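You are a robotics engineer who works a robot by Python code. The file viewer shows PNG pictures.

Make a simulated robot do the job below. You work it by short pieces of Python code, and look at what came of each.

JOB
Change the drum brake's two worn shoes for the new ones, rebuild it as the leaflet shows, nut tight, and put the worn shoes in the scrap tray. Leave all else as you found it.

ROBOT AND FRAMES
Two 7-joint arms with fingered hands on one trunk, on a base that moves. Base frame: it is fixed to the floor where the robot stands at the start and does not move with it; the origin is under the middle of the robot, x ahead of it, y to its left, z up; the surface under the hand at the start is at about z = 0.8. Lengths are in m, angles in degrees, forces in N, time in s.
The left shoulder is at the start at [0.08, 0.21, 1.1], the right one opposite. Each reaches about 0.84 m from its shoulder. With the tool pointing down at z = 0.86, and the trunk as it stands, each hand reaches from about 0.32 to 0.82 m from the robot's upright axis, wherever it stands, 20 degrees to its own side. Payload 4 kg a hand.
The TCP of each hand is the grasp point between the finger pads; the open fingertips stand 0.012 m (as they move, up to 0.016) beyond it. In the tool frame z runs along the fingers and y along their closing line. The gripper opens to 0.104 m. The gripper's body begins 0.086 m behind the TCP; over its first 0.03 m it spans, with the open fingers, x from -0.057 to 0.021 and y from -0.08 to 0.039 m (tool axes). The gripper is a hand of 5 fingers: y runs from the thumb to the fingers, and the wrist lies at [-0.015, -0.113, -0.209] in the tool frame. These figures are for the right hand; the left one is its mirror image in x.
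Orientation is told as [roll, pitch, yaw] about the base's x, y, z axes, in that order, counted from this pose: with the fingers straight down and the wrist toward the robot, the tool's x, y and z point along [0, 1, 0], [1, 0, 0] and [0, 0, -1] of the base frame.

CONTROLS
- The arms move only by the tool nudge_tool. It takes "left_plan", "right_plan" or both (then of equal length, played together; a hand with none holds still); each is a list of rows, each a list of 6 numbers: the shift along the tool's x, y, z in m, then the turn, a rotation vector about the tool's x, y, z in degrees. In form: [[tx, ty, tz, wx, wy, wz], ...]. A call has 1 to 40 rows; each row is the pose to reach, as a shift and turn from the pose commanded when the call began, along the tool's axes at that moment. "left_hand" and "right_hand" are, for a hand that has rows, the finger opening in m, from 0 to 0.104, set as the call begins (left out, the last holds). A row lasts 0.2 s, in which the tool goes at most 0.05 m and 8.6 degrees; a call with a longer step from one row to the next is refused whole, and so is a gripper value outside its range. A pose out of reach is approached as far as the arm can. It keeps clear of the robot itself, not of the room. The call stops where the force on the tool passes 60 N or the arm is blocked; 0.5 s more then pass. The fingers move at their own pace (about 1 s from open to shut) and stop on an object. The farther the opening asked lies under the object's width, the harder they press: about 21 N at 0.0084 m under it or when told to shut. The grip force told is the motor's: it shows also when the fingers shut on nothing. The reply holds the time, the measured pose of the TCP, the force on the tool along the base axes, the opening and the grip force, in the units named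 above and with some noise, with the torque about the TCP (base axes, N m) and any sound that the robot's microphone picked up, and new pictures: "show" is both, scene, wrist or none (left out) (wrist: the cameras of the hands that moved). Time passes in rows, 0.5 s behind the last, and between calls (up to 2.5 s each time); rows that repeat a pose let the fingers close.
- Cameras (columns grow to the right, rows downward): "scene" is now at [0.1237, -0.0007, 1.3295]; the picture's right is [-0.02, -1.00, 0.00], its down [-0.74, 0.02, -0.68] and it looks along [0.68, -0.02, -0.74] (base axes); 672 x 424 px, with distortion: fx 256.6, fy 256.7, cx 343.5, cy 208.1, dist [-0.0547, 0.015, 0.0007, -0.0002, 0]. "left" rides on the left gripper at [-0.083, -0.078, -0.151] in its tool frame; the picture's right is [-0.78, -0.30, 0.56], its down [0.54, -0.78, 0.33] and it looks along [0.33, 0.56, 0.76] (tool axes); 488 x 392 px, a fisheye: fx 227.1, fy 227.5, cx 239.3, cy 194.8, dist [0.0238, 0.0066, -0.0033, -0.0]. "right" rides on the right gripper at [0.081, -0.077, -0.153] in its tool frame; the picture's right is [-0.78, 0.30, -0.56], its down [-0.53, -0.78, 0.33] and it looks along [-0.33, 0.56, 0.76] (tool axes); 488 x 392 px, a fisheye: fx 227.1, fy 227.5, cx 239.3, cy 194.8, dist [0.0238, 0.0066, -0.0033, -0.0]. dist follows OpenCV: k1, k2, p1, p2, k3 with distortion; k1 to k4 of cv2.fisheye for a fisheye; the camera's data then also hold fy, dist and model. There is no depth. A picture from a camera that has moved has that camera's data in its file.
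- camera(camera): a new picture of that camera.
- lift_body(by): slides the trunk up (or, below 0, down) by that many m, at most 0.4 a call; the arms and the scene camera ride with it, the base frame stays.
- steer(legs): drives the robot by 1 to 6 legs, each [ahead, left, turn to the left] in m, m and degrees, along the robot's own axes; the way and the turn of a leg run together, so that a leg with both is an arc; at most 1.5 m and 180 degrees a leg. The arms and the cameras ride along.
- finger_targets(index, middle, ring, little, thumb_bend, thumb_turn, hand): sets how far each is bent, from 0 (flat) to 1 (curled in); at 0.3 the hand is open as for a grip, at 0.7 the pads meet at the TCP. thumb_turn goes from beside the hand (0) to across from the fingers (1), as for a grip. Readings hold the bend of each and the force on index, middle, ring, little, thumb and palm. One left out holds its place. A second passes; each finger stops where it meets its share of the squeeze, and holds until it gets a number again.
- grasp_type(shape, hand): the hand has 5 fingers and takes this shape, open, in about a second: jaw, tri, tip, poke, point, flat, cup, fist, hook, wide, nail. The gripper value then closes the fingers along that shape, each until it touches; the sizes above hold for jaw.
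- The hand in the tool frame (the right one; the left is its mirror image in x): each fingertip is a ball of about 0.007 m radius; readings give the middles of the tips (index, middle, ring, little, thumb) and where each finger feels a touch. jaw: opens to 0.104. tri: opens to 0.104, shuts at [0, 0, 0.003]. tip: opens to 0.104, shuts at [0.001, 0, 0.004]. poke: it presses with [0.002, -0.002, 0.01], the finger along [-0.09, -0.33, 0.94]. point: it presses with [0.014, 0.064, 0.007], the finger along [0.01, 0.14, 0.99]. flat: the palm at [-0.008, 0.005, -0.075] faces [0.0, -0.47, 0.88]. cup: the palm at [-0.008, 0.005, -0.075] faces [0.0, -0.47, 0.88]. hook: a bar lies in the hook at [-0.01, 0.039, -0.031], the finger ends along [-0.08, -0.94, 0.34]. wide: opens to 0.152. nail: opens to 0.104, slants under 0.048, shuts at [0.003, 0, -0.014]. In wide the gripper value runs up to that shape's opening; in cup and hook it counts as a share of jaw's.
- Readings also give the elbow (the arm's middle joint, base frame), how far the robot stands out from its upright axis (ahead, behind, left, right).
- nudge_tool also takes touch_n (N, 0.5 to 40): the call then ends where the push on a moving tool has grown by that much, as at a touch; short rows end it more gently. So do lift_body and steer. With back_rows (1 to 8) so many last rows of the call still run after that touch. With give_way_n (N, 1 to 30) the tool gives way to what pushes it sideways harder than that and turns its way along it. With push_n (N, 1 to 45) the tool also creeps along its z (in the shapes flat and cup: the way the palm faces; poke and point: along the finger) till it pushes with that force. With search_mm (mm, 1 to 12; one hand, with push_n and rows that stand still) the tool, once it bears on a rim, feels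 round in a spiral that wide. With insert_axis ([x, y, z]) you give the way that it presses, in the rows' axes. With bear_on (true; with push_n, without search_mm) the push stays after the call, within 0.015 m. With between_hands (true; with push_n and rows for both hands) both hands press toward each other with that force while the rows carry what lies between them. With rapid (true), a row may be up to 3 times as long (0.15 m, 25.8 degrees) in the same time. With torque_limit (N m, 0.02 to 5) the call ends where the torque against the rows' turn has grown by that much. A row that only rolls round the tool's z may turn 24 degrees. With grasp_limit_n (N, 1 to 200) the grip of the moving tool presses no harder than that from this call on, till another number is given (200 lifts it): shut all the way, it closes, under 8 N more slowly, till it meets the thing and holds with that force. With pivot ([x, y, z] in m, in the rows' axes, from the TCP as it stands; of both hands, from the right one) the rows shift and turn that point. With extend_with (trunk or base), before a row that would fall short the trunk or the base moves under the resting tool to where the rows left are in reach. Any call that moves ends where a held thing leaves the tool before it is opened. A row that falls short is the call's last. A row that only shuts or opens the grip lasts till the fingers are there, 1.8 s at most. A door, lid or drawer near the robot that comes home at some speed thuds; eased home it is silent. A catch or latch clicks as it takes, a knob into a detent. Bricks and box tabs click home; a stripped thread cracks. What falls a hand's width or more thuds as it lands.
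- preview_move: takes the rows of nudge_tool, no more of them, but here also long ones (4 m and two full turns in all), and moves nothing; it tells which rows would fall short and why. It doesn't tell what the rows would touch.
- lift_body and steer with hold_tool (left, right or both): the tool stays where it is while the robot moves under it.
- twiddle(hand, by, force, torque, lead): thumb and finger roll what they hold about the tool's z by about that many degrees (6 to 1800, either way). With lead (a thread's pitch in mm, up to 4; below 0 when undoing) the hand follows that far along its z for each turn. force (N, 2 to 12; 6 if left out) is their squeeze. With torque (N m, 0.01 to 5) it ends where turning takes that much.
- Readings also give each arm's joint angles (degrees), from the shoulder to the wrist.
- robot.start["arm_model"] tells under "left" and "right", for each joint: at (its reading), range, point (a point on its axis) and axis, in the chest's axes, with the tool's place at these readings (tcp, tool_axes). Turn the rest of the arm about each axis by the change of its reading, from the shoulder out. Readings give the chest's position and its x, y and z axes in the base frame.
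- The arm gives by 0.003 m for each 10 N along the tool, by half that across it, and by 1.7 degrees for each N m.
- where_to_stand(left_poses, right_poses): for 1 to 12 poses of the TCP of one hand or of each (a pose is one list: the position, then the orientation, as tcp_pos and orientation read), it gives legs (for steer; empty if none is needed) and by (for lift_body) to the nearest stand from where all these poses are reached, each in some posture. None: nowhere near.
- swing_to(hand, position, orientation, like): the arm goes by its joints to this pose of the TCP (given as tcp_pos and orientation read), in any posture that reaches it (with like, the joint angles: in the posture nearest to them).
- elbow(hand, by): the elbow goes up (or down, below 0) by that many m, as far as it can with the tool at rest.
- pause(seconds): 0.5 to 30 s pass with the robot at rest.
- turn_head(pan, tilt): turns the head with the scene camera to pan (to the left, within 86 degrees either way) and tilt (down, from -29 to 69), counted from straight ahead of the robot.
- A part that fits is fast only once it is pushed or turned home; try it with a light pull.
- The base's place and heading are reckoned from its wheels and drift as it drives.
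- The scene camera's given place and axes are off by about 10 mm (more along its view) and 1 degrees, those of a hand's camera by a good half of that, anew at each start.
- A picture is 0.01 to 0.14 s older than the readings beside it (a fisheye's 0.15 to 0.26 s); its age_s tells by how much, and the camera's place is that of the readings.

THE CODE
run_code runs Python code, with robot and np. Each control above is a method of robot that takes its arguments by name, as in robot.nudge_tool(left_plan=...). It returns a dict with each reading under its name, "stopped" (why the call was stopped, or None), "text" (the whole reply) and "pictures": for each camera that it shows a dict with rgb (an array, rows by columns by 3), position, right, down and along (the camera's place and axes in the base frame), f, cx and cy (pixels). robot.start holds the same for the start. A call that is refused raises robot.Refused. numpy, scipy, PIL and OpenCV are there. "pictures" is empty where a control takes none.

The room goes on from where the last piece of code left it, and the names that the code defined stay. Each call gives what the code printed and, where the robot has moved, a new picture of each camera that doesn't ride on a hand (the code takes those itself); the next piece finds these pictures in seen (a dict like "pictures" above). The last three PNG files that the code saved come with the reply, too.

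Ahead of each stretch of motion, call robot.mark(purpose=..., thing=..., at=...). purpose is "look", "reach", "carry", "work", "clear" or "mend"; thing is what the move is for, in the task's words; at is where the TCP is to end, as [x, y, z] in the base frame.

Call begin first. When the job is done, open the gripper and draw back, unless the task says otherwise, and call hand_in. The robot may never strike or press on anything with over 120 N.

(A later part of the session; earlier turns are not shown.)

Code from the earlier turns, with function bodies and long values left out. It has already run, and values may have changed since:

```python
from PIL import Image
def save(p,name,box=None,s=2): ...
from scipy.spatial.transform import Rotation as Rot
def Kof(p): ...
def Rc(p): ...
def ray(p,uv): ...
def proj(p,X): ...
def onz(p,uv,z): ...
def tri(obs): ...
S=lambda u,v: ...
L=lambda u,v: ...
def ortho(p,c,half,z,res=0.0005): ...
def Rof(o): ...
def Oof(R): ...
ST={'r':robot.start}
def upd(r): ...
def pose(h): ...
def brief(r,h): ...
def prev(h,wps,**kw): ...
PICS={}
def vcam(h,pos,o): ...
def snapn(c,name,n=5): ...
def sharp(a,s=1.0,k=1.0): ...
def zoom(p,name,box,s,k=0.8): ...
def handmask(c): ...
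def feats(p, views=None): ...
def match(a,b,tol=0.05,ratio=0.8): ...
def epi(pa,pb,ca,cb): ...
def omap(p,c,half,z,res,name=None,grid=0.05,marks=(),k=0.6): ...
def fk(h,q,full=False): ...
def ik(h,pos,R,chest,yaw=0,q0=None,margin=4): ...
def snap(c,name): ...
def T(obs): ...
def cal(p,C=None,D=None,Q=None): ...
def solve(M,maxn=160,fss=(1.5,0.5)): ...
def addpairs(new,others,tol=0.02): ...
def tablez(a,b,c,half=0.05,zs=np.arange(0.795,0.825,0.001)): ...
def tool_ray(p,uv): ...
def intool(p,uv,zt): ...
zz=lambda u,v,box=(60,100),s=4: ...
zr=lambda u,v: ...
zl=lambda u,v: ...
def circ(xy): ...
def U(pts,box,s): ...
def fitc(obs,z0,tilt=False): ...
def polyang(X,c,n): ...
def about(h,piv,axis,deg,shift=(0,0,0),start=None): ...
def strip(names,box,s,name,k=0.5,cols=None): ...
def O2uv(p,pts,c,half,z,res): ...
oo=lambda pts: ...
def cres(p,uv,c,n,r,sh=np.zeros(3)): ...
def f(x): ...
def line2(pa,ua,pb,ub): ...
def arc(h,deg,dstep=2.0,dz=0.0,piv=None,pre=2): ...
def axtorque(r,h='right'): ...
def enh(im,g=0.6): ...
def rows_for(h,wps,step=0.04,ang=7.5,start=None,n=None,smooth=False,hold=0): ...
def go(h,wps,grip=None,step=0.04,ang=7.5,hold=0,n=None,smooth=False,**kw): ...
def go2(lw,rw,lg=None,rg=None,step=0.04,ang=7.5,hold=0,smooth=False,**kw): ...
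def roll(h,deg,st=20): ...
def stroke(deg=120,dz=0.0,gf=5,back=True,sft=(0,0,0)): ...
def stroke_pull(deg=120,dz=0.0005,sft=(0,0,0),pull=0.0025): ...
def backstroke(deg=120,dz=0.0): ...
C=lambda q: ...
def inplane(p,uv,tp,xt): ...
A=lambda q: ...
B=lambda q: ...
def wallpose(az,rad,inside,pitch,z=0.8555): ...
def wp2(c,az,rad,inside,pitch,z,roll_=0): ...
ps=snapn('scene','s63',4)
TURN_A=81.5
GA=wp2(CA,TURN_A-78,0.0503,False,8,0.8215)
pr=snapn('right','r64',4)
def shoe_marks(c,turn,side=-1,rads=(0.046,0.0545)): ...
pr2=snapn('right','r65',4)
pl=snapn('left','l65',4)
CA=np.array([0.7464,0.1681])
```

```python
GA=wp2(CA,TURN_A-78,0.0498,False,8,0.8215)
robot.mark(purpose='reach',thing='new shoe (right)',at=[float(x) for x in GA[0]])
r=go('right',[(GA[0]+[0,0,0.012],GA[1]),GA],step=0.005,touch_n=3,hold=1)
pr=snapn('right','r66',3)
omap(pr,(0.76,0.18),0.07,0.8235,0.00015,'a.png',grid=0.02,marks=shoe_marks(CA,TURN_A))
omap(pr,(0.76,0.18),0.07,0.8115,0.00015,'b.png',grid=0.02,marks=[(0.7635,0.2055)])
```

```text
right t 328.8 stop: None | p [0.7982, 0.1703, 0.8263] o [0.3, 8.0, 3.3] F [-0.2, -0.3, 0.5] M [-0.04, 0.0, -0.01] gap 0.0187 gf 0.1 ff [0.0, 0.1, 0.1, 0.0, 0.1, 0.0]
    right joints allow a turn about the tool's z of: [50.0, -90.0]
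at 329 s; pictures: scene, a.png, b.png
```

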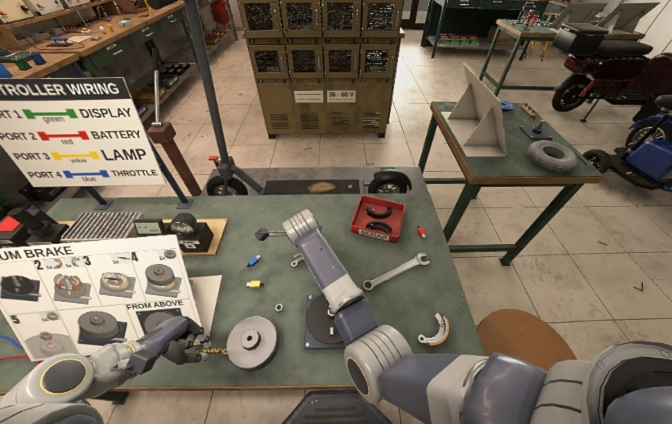

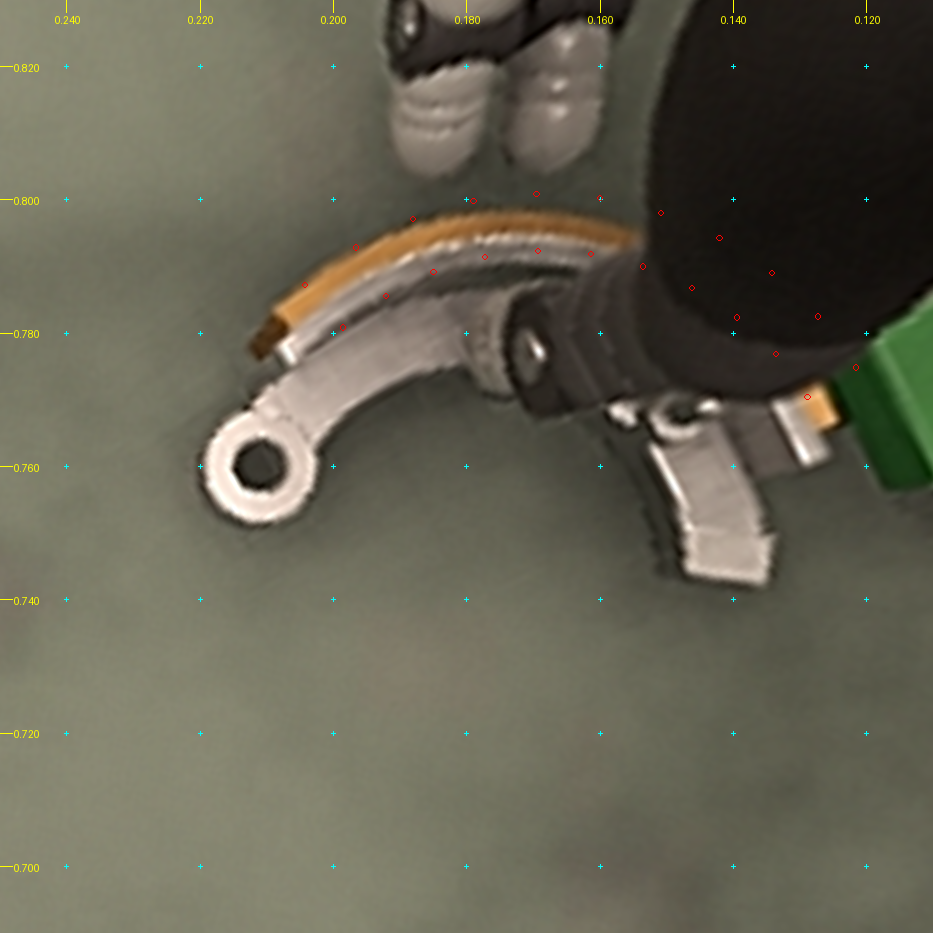

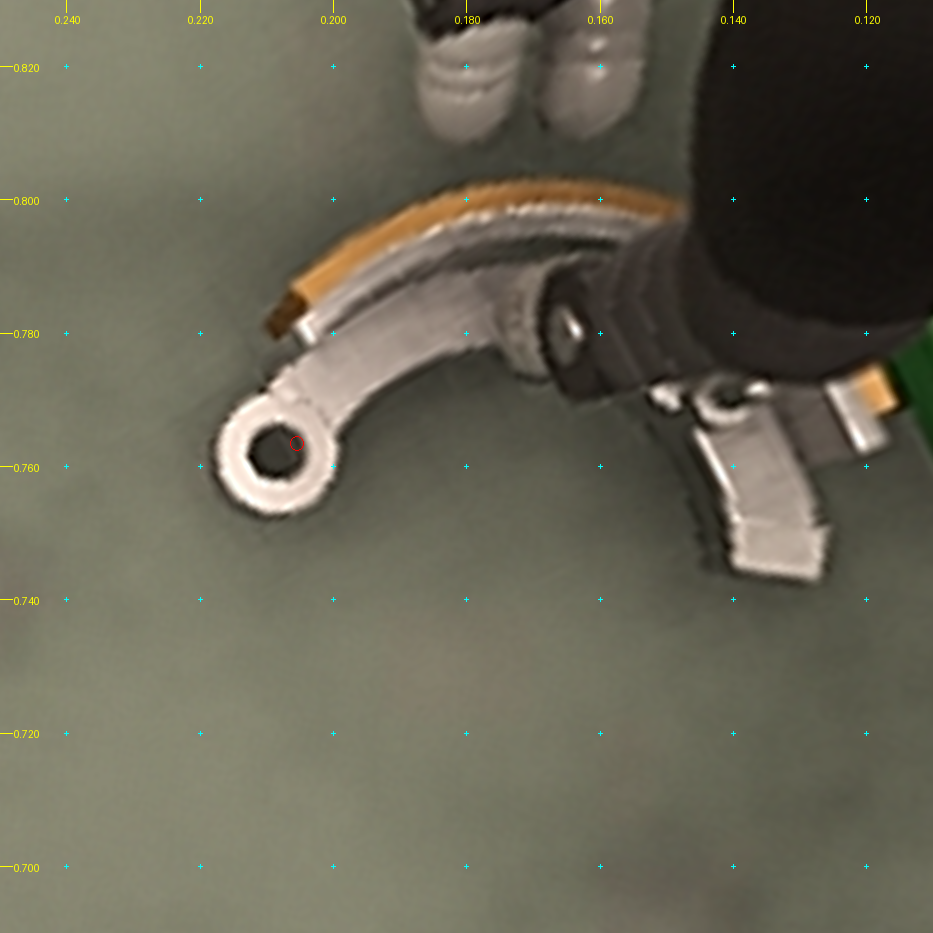

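```python
p_,R_=pose('right')
r=go('right',[(p_+[-0.0025,0.0005,-0.0015],R_)],grip=0.0,n=2,hold=5,grasp_limit_n=14)
print(r['right_fingertips'],r['right_touch'])
pr=snapn('right','r67',3)
omap(pr,(0.76,0.18),0.07,0.8115,0.00015,'a.png',grid=0.02)
GRIPA=pose('right')
```

```text
right t 330.6 stop: None | p [0.7973, 0.172, 0.825] o [0.3, 8.0, 3.3] F [-0.6, 0.1, -0.1] M [0.01, -0.01, 0.01] gap 0.0 gf 13.9 ff [8.8, 5.7, 0.0, 0.0, 14.7, 0.0]
    right joints allow a turn about the tool's z of: [50.0, -90.0]
[[0.0088, 0.0034, 0.004], [-0.0094, 0.0078, 0.0042], [-0.025, -0.0077, -0.062], [-0.0361, -0.0083, -0.0678], [-0.0004, -0.0127, 0.0024]] [[0.0073, -0.0011, 0.0044], [-0.0094, 0.0028, 0.0044], None, None, [-0.0018, -0.0068, 0.0024]]
at 331 s; pictures: scene, a.png
```

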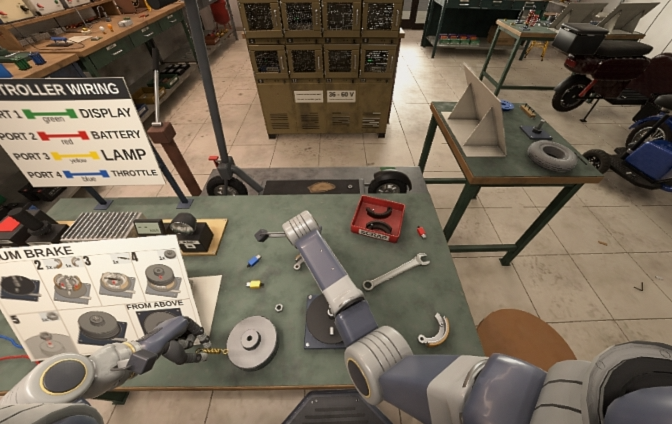

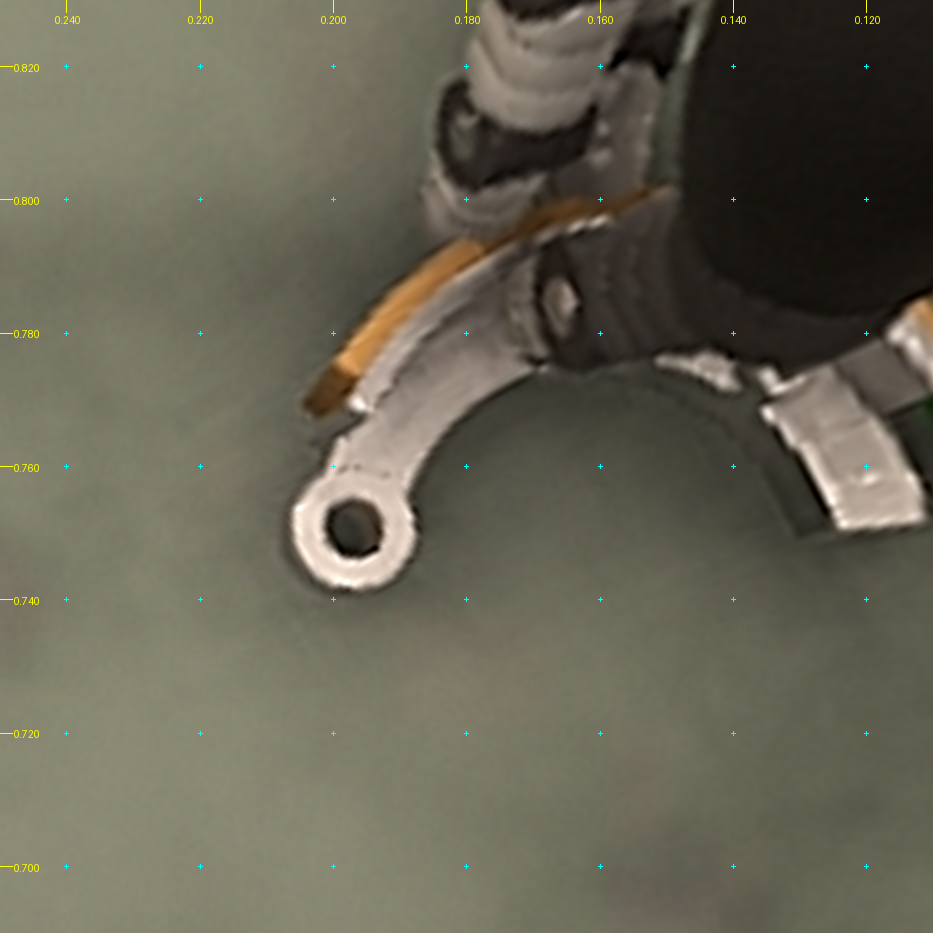

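```python
ZO=0.002
eA=np.array([0.7507,0.1968,0.8115+ZO]); tA=np.array([0.751,0.118,0.8115+ZO])
p_,R_=GRIPA
eA_t=R_.T@(eA-p_); tA_t=R_.T@(tA-p_); print(eA_t,tA_t)
PINR=np.array([0.6325,0.0806])
def shoe_target(grip,eye,toe,pin,dirdeg,zeye):
    p0,R0=grip; d=toe-eye; cur=np.degrees(np.arctan2(d[1],d[0])); turn=(dirdeg-cur+180)%360-180
    Q=Rot.from_euler('z',turn,degrees=True).as_matrix()
    return np.r_[pin,zeye]+Q@(p0-eye),Q@R0
PA=shoe_target(GRIPA,eA,tA,PINR,176.5,0.847)
print(PA[0],Oof(PA[1]))
up=np.array([0,0,1.])
wps=[(p_+0.035*up,R_),((0.745,0.12,0.925),Rof((0,8,-35))),(PA[0]+[0.02,-0.005,0.07],Rof(np.array(Oof(PA[1]))+[0,0,6])),(PA[0]+0.045*up,PA[1]),(PA[0]+0.024*up,PA[1])]
rr=prev('right',wps+[PA])
```

```text
[ 0.0273 -0.0431  0.0178] [-0.0513 -0.0473  0.018 ]
[0.6047 0.0357 0.8585] [  0.3      8.     -90.4181]
every row is in reach
right fingertips at the last pose, as now bent (base frame): [[0.613, 0.031, 0.852], [0.595, 0.026, 0.851], [0.578, 0.032, 0.918], [0.567, 0.032, 0.924], [0.603, 0.046, 0.855]]
at 331 s; pictures: scene
```

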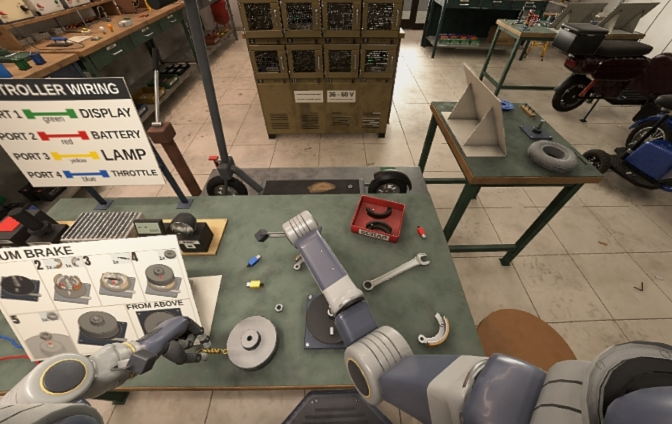

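```python
robot.mark(purpose='carry',thing='new shoe (right)',at=[float(x) for x in PA[0]])
r=go('right',wps,step=0.025,ang=6,smooth=True,hold=1)
pr=snapn('right','r68',4); save(pr,'a.png',None,2)
p_,R_=pose('right'); e=p_+R_@eA_t; t=p_+R_@tA_t; print(e,t)
omap(pr,(0.595,0.075),0.06,e[2]-ZO,0.00013,'b.png',grid=0.02,marks=[tuple(e[:2]),tuple(t[:2])])
omap(pr,(0.595,0.075),0.06,0.849,0.00013,'c.png',grid=0.02,marks=[(0.6325,0.0806),(0.6329,0.1028)])
```

```text
right t 335.6 stop: None | p [0.6032, 0.0336, 0.8804] o [0.7, 8.1, -89.9] F [-0.1, -0.5, -0.3] M [-0.04, 0.01, 0.03] gap 0.0 gf 14.2 ff [10.0, 5.5, 0.0, 0.0, 15.4, 0.1]
    right joints allow a turn about the tool's z of: [120.0, -170.0]
[0.6307 0.0787 0.8692] [0.552  0.0829 0.8686]
at 336 s; pictures: scene, a.png, b.png, c.png
```

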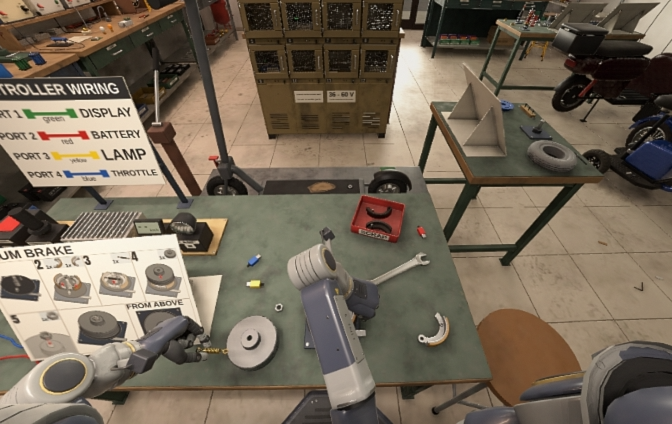

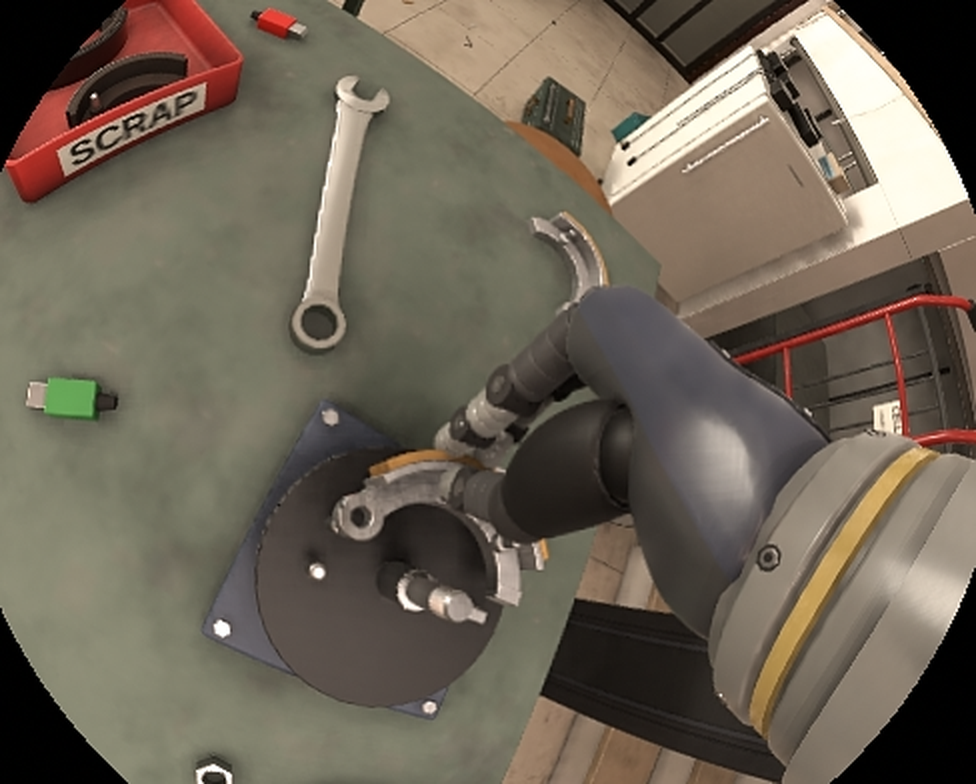

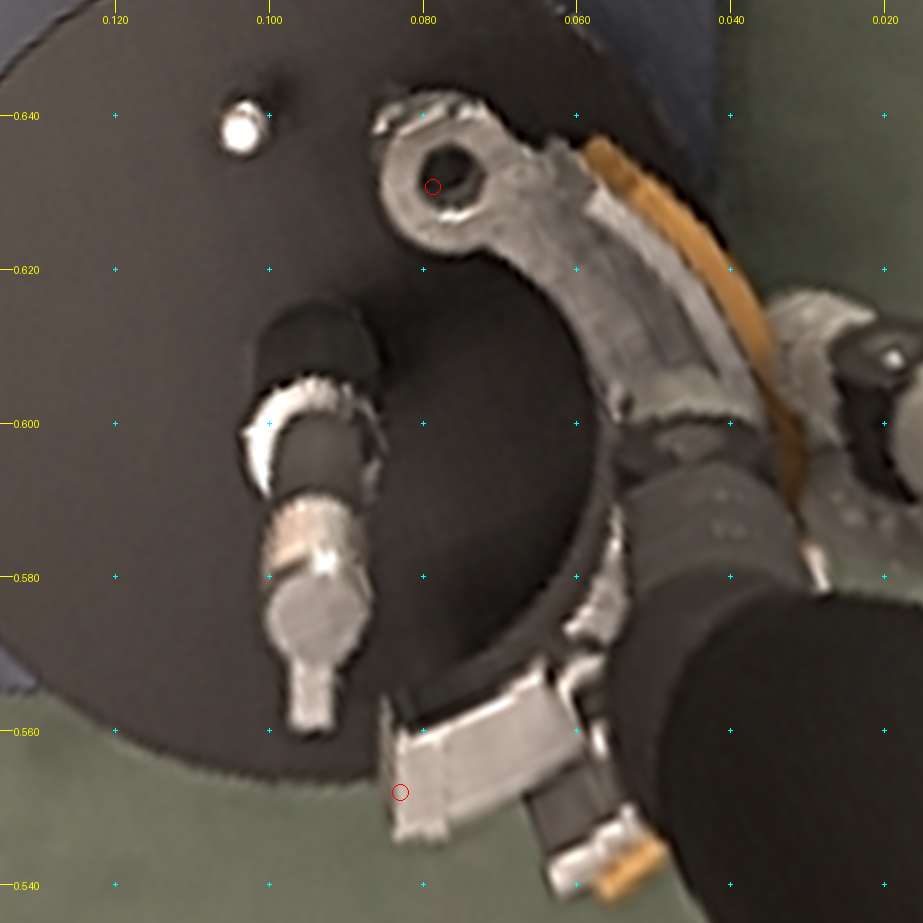

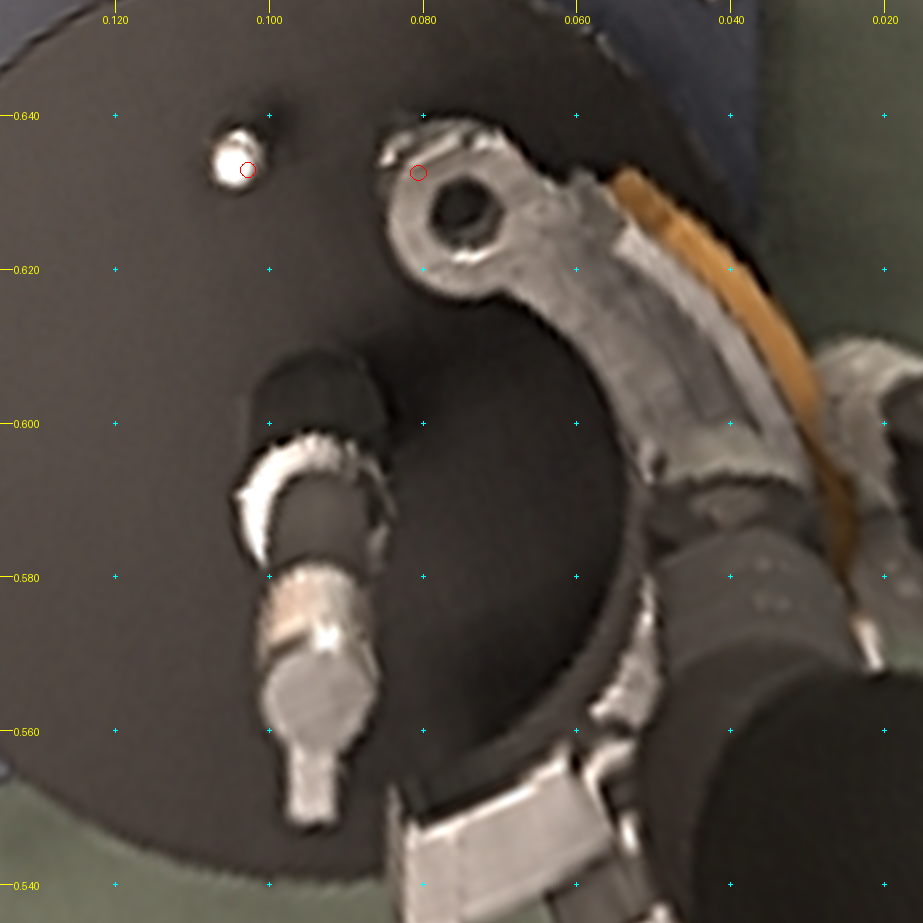

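```python
pl=snapn('left','l68',6)
zoom(pl,'a.png',(340,60,470,180),7)
box=(155,205,295,320)
im1=Image.fromarray(sharp(PICS['r67']['rgb'],1.0,0.8)).crop(box).resize((840,690),Image.LANCZOS)
im2=Image.fromarray(sharp(PICS['r68']['rgb'],1.0,0.8)).crop(box).resize((840,690),Image.LANCZOS)
im1.save('b.png'); im2.save('c.png')
```

```text
at 336 s; pictures: a.png, b.png, c.png
```

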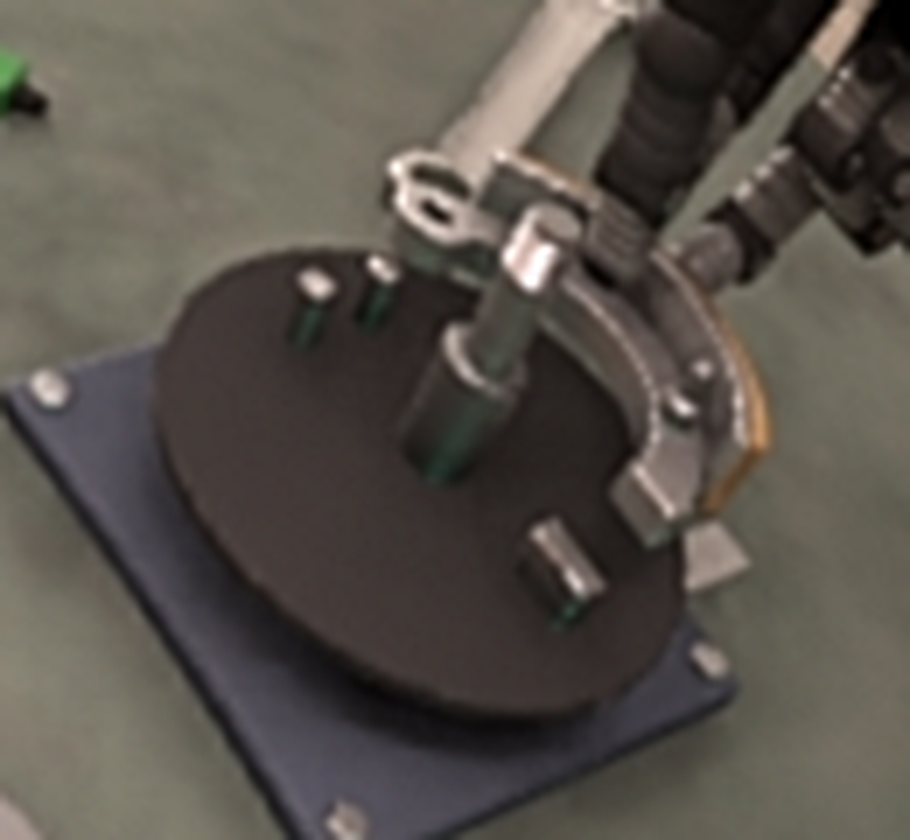

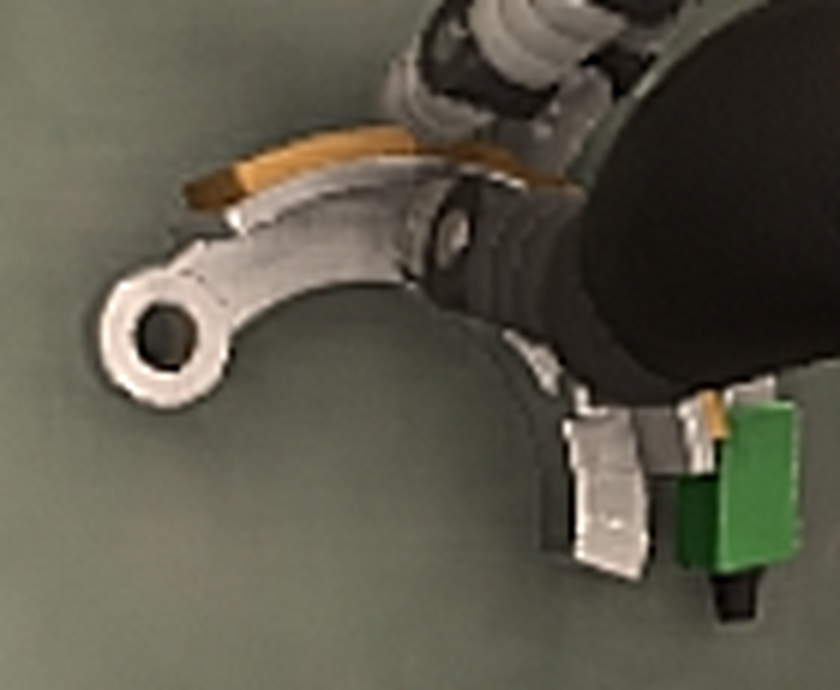

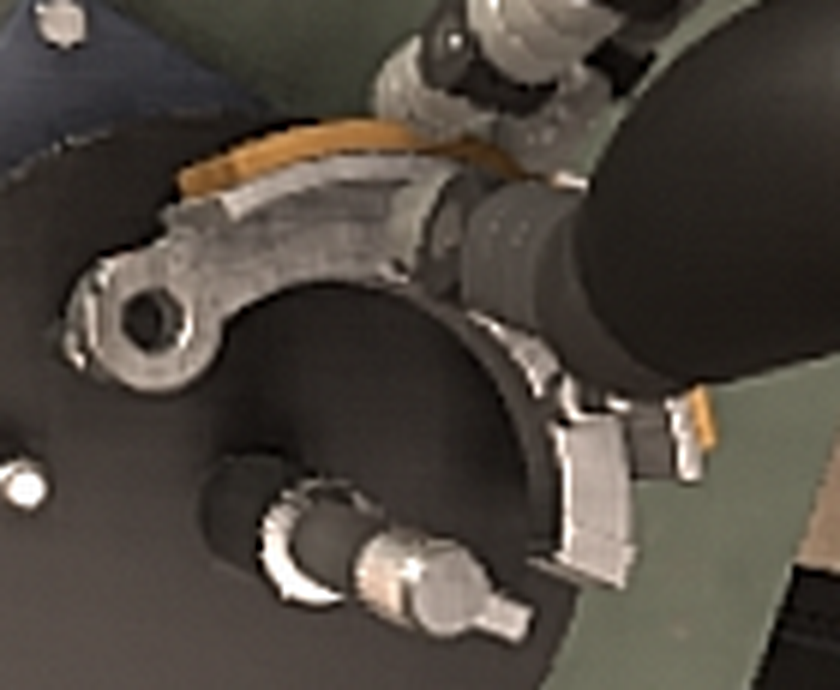

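```python
bl=(340,60,470,180); br=(155,205,295,320)
pr=PICS['r68']
def tri2(ul,ur):
    out=T([(pl,U(ul,bl,7)),(pr,U(ur,br,6))]); return out
print('eye',tri2((436,208),(155,321)))
print('toe inner corner',tri2((627,468),(562,566)))
print('toe outer corner',tri2((670,518),(626,587)))
print('left pin',tri2((317,283),(25,486)))
print('axle top',tri2((553,222),(447,592)))
print('cam near end',tri2((593,588),(527,624)))
print('r pin from left cam', onz(cal(pl),U((382,268),bl,7),0.849),'l pin',onz(cal(pl),U((317,283),bl,7),0.849))
```

```text
eye (array([0.6312, 0.0757, 0.8707]), [array([-0.9, -0.2]), array([ 1.8, -0.5])])
toe inner corner (array([0.5585, 0.0836, 0.869 ]), [array([-0.6, -0. ]), array([ 0.8, -0.3])])
toe outer corner (array([0.5456, 0.0828, 0.8689]), [array([-0.7, -0. ]), array([ 1. , -0.3])])
left pin (array([0.6336, 0.1033, 0.853 ]), [array([-0.8, -0.2]), array([ 1.5, -0.4])])
axle top (array([0.5946, 0.0933, 0.9029]), [array([-1. , -0.1]), array([ 1.9, -0.6])])
cam near end (array([0.5467, 0.0932, 0.849 ]), [array([-1.1, -0.1]), array([ 1.5, -0.5])])
r pin from left cam [0.6353 0.0772 0.849 ] l pin [0.6359 0.0978 0.849 ]
at 336 s; pictures: none, as the robot has not moved
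```

```python
p_,R_=pose('right'); e=np.array([0.6312,0.0757,0.869]); eA_t=R_.T@(e-p_)
w1=about('right',e,(0,0,1),2.0,shift=(0.002,0.0054,-0.003))
r=go('right',[w1],step=0.003,hold=2)
pr=snapn('right','r69',4)
p_,R_=pose('right'); e=p_+R_@eA_t; print(e)
omap(pr,(0.595,0.075),0.06,e[2]-ZO,0.00013,'a.png',grid=0.02,marks=[tuple(e[:2])])
omap(pr,(0.595,0.075),0.06,0.849,0.00013,'b.png',grid=0.02,marks=[(0.6325,0.0806),(0.6329,0.1028)])
pl=snapn('left','l69',6)
zoom(pl,'c.png',(340,60,470,180),7)
```

```text
right t 337.1 stop: None | p [0.6075, 0.0376, 0.8779] o [0.6, 7.9, -88.0] F [0.5, 0.0, 0.0] M [-0.02, -0.03, -0.02] gap 0.0023 gf 14.1 ff [9.4, 5.5, 0.0, 0.0, 14.5, 0.0]
    right joints allow a turn about the tool's z of: [120.0, -170.0]
[0.6341 0.0806 0.8663]
at 337 s; pictures: scene, a.png, b.png, c.png
```

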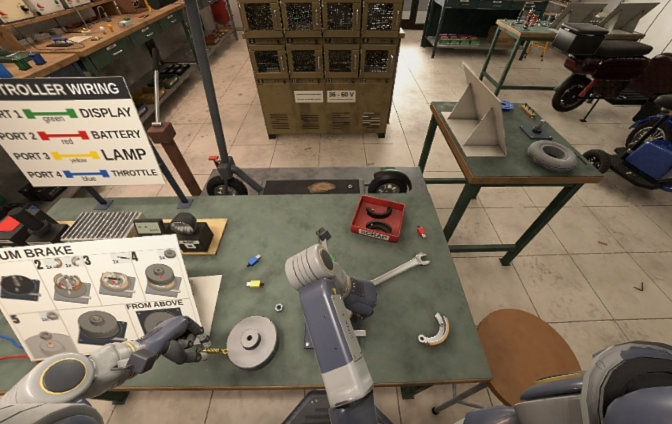

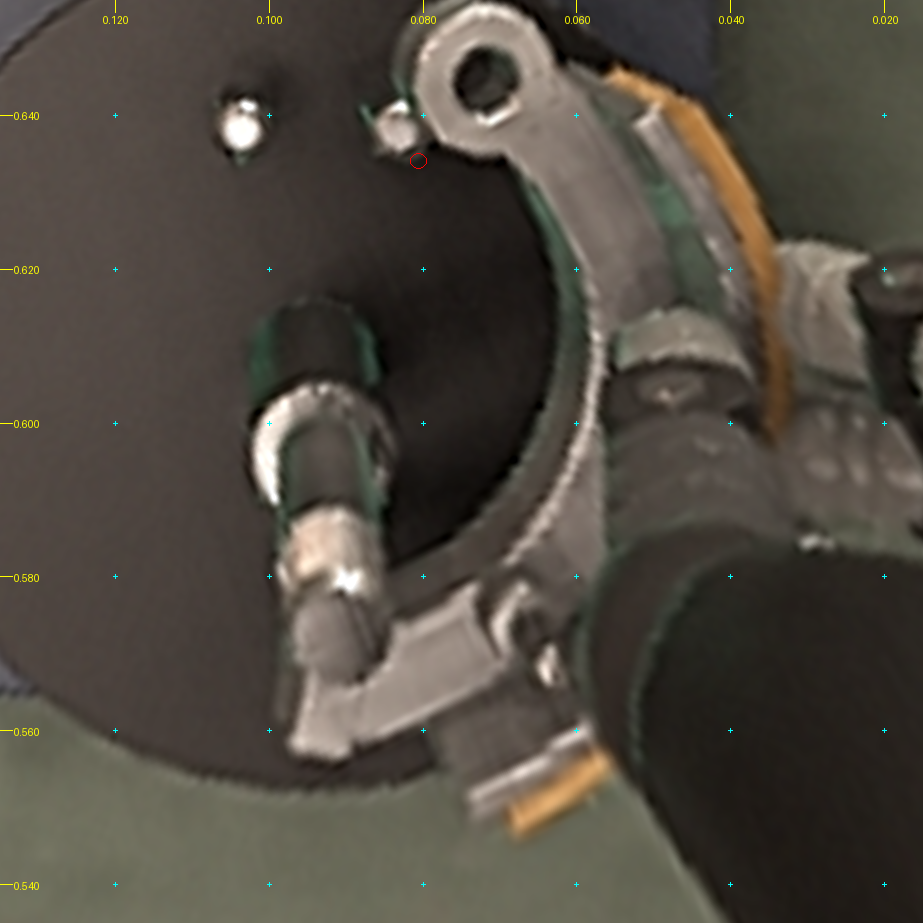

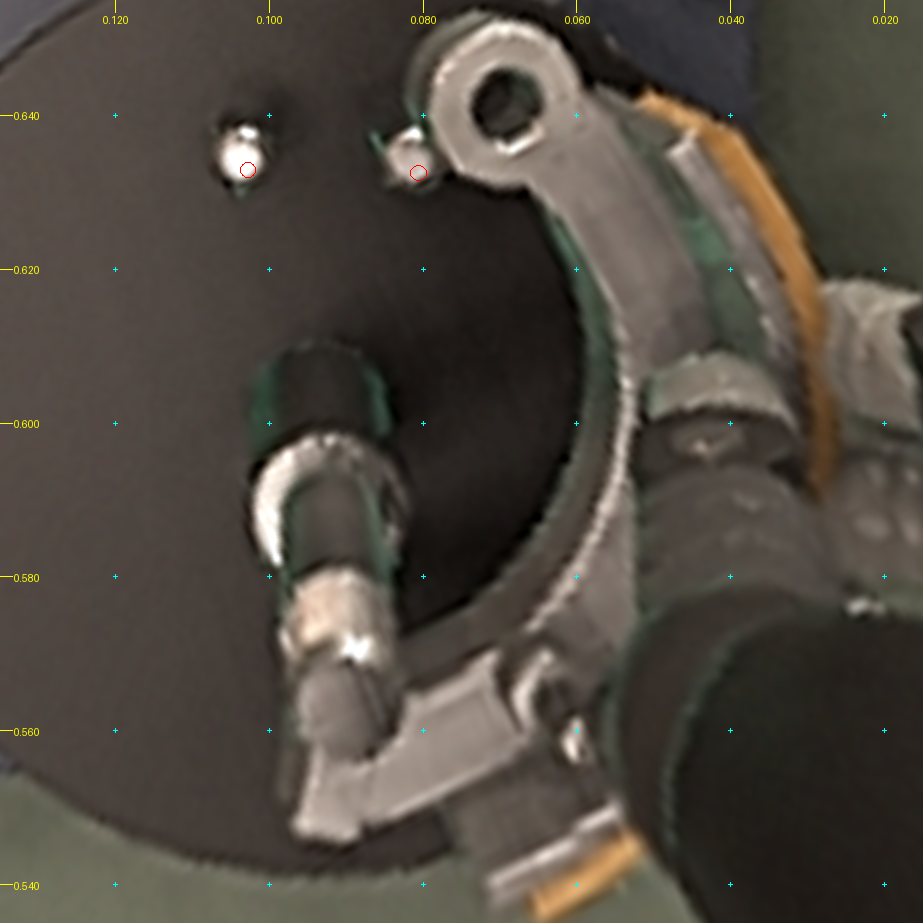

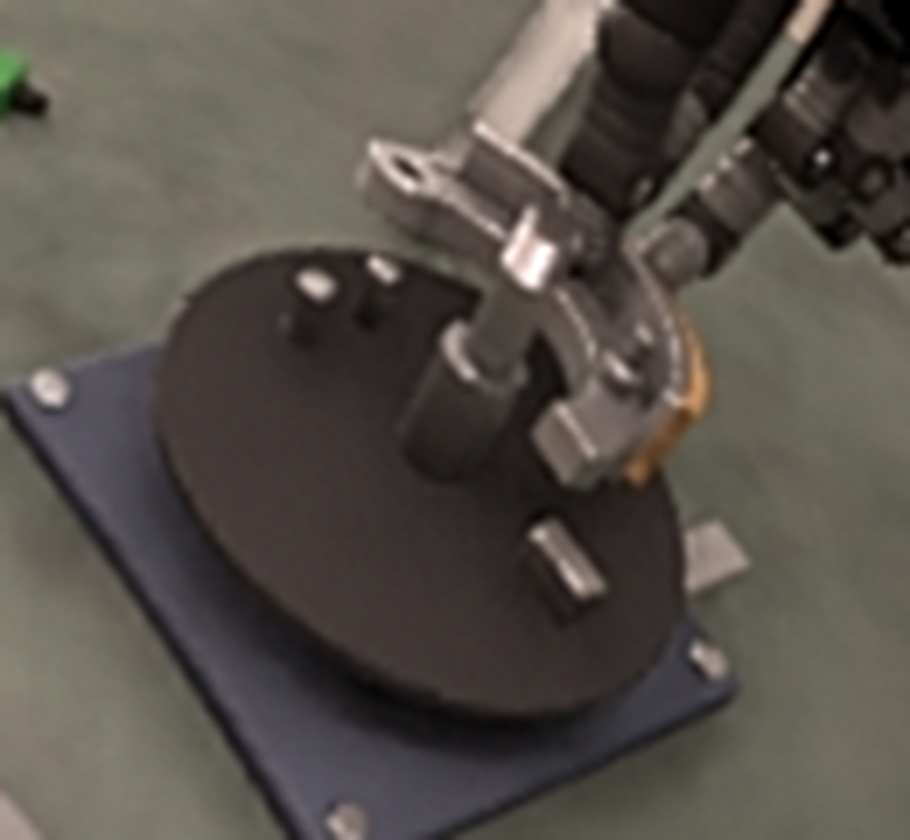

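```python
print(ST['r']['right_fingertips'],ST['r']['right_touch'])
r=upd(robot.pause(seconds=1.0)); brief(r,'right'); print(r['right_fingertips'],r['right_touch'])
pr=snapn('right','r70',4); pl=snapn('left','l70',6)
br=(150,200,290,315)
zoom(pr,'a.png',br,6); zoom(pl,'b.png',bl,7); zoom(PICS['r69'],'c.png',br,6)
```

```text
[[0.0102, 0.0078, 0.005], [-0.0094, 0.0078, 0.0042], [-0.0248, -0.0039, -0.0662], [-0.0377, -0.0053, -0.0706], [0.0016, -0.0085, 0.0015]] [[0.0087, 0.0029, 0.0036], [-0.0083, 0.0027, 0.0035], None, None, [0.0018, -0.004, 0.0031]]
right t 338.1 stop: None | p [0.6075, 0.0376, 0.8779] o [0.6, 7.9, -88.0] F [0.0, 0.2, -1.1] M [0.01, 0.01, 0.04] gap 0.0016 gf 14.0 ff [8.2, 6.6, 0.0, 0.0, 13.7, 0.0]
[[0.0079, 0.0078, 0.005], [-0.0094, 0.0078, 0.0042], [-0.0248, -0.0039, -0.0662], [-0.0377, -0.0053, -0.0706], [0.0015, -0.0085, 0.002]] [[0.0082, 0.0041, 0.0057], [-0.0082, 0.0029, 0.0044], None, None, [0.0014, -0.004, 0.0027]]
at 338 s; pictures: scene, a.png, b.png, c.png
```

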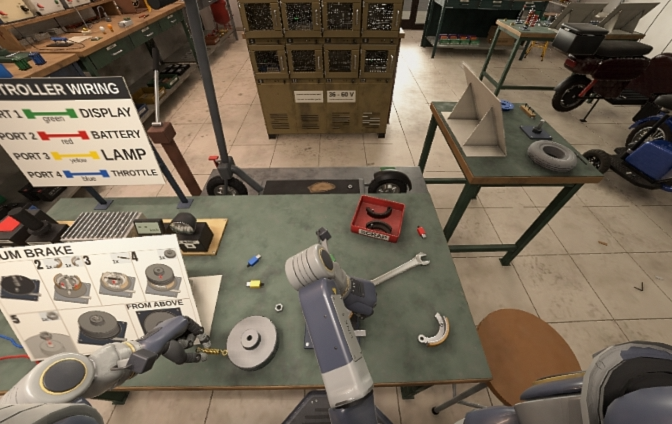

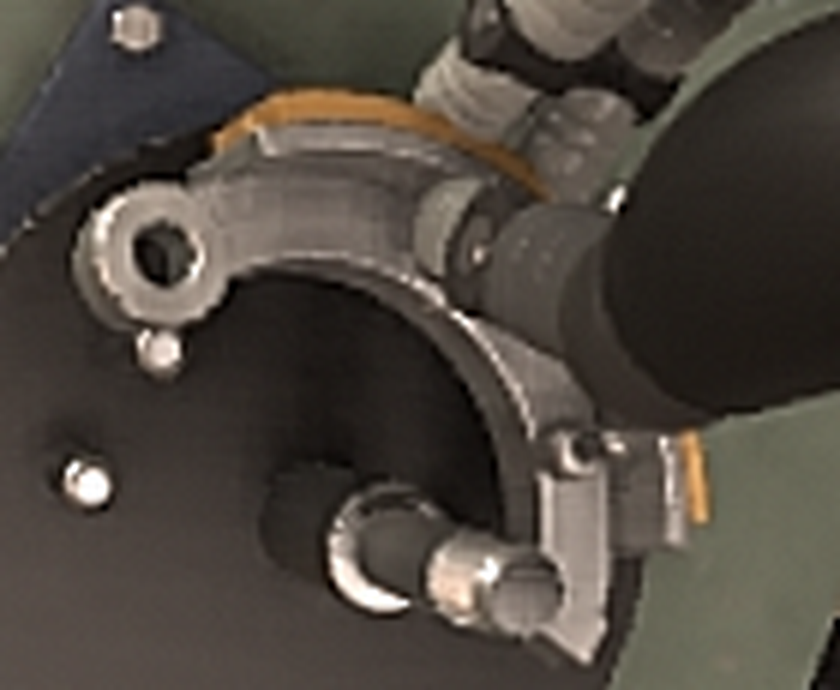

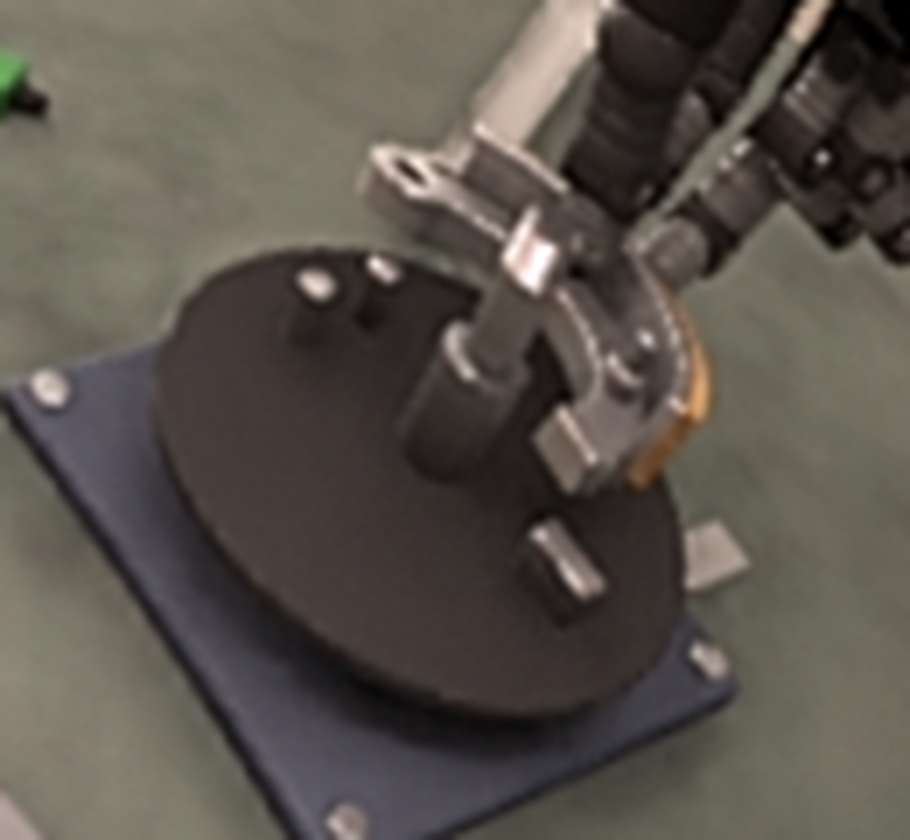

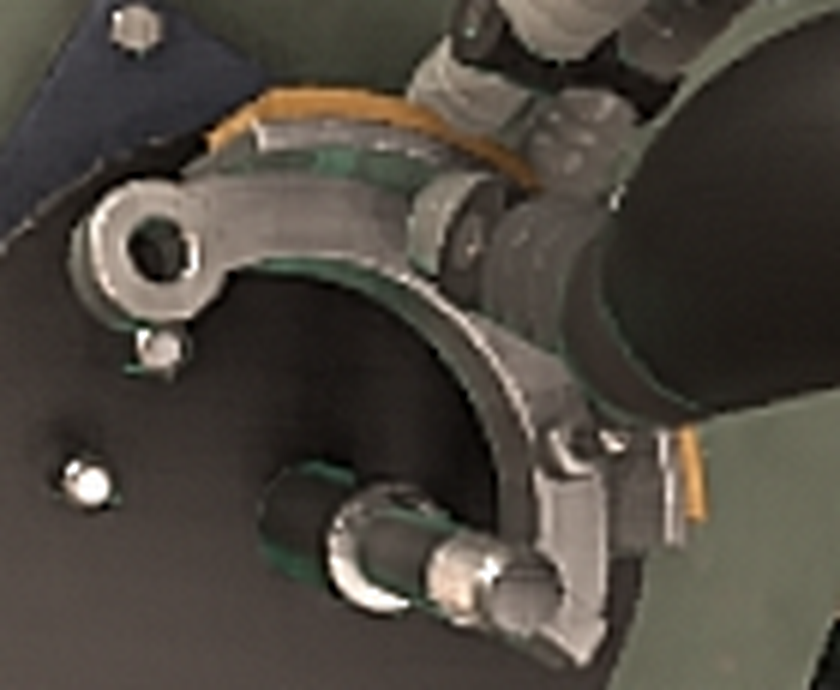

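```python
def tri2(ul,ur):
    out=T([(pl,U(ul,bl,7)),(pr,U(ur,br,6))]); return out
pts={}
for n,ul,ur in [('eye',(407,171),(165,251)),('toe_outer',(598,464),(590,663)),('post_top',(646,345),(617,443)),('wall_eye_end_inner',(478,128),(262,140)),('lin_toe_end_outer',(700,415),(707,520)),('wall_toe_inner',(672,412),(672,545)),('lpin',(317,284),(89,486)),('rpin',(382,268),(159,352)),('axle',(551,226),(524,594))]:
    o=tri2(ul,ur); pts[n]=o[0]; print(n,o)
```

```text
eye (array([0.6441, 0.0717, 0.8696]), [array([-0.6, -0.1]), array([ 1.3, -0.3])])
toe_outer (array([0.5603, 0.0956, 0.8721]), [array([-1.4, -0.1]), array([ 2.1, -0.6])])
post_top (array([0.5767, 0.0662, 0.8803]), [array([-0.8,  0. ]), array([ 1.3, -0.4])])
wall_eye_end_inner (array([0.6421, 0.055 , 0.8806]), [array([-0.8, -0.1]), array([ 1.6, -0.4])])
lin_toe_end_outer (array([0.5575, 0.0703, 0.8816]), [array([-1. ,  0.1]), array([ 1.6, -0.5])])
wall_toe_inner (array([0.5609, 0.0757, 0.8804]), [array([-1.1,  0. ]), array([ 1.8, -0.5])])
lpin (array([0.6341, 0.1028, 0.8521]), [array([-1. , -0.2]), array([ 1.8, -0.4])])
rpin (array([0.6339, 0.0815, 0.8515]), [array([-0.8, -0.1]), array([ 1.4, -0.4])])
axle (array([0.5945, 0.0927, 0.9017]), [array([-0.7, -0. ]), array([ 1.4, -0.4])])
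at 338 s; pictures: none, as the robot has not moved
```

```python
P=np.array([pts['eye'],pts['toe_outer'],pts['post_top']-[0,0,0.012],pts['wall_eye_end_inner']-[0,0,0.012],pts['wall_toe_inner']-[0,0,0.012],pts['lin_toe_end_outer']-[0,0,0.012]])
co=np.linalg.lstsq(np.c_[P[:,:2]-P[:,:2].mean(0),np.ones(6)],P[:,2],rcond=None)[0]; print(np.degrees(co[:2]),co[2])
nrm=np.array([-co[0],-co[1],1]); nrm/=np.linalg.norm(nrm)
ax=np.cross(nrm,[0,0,1]); Ql=Rot.from_rotvec(ax*0.75).as_matrix(); Qz=Rot.from_euler('z',13,degrees=True).as_matrix()
p_,R_=pose('right'); e=pts['eye'].copy(); eA_t=R_.T@(e-p_); toeA_t=R_.T@(pts['toe_outer']-p_)
Rn=Qz@Ql@R_; et=np.r_[pts['rpin'][:2],0.8675]; w1=(et-Rn@eA_t,Rn); print(w1[0],Oof(Rn),w1[0]+Rn@toeA_t)
robot.mark(purpose='carry',thing='new shoe (right)',at=[float(w1[0][0]),float(w1[0][1]),0.858])
r=go('right',[w1],step=0.005,ang=3.5,hold=2)
pr=snapn('right','r71',4); pl=snapn('left','l71',6)
zoom(pr,'a.png',br,6); zoom(pl,'b.png',bl,7)
p_,R_=pose('right'); e=p_+R_@eA_t; print(e)
omap(pr,(0.595,0.075),0.06,e[2]-ZO,0.00013,'c.png',grid=0.02,marks=[tuple(e[:2])])
```

```text
[0.6431 6.2228] 0.8694434892568862
[0.6059 0.0408 0.8789] [ -0.0414   3.2796 -75.0625] [0.547  0.086  0.8688]
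right t 339.3 stop: None | p [0.6062, 0.0424, 0.8775] o [-0.3, 3.6, -75.4] F [-0.5, -0.1, -0.7] M [0.02, -0.02, -0.01] gap 0.0021 gf 14.4 ff [7.2, 6.8, 0.1, 0.1, 14.1, 0.1]
    right joints allow a turn about the tool's z of: [120.0, -150.0]
[0.6344 0.0829 0.8661]
at 339 s; pictures: scene, a.png, b.png, c.png
```

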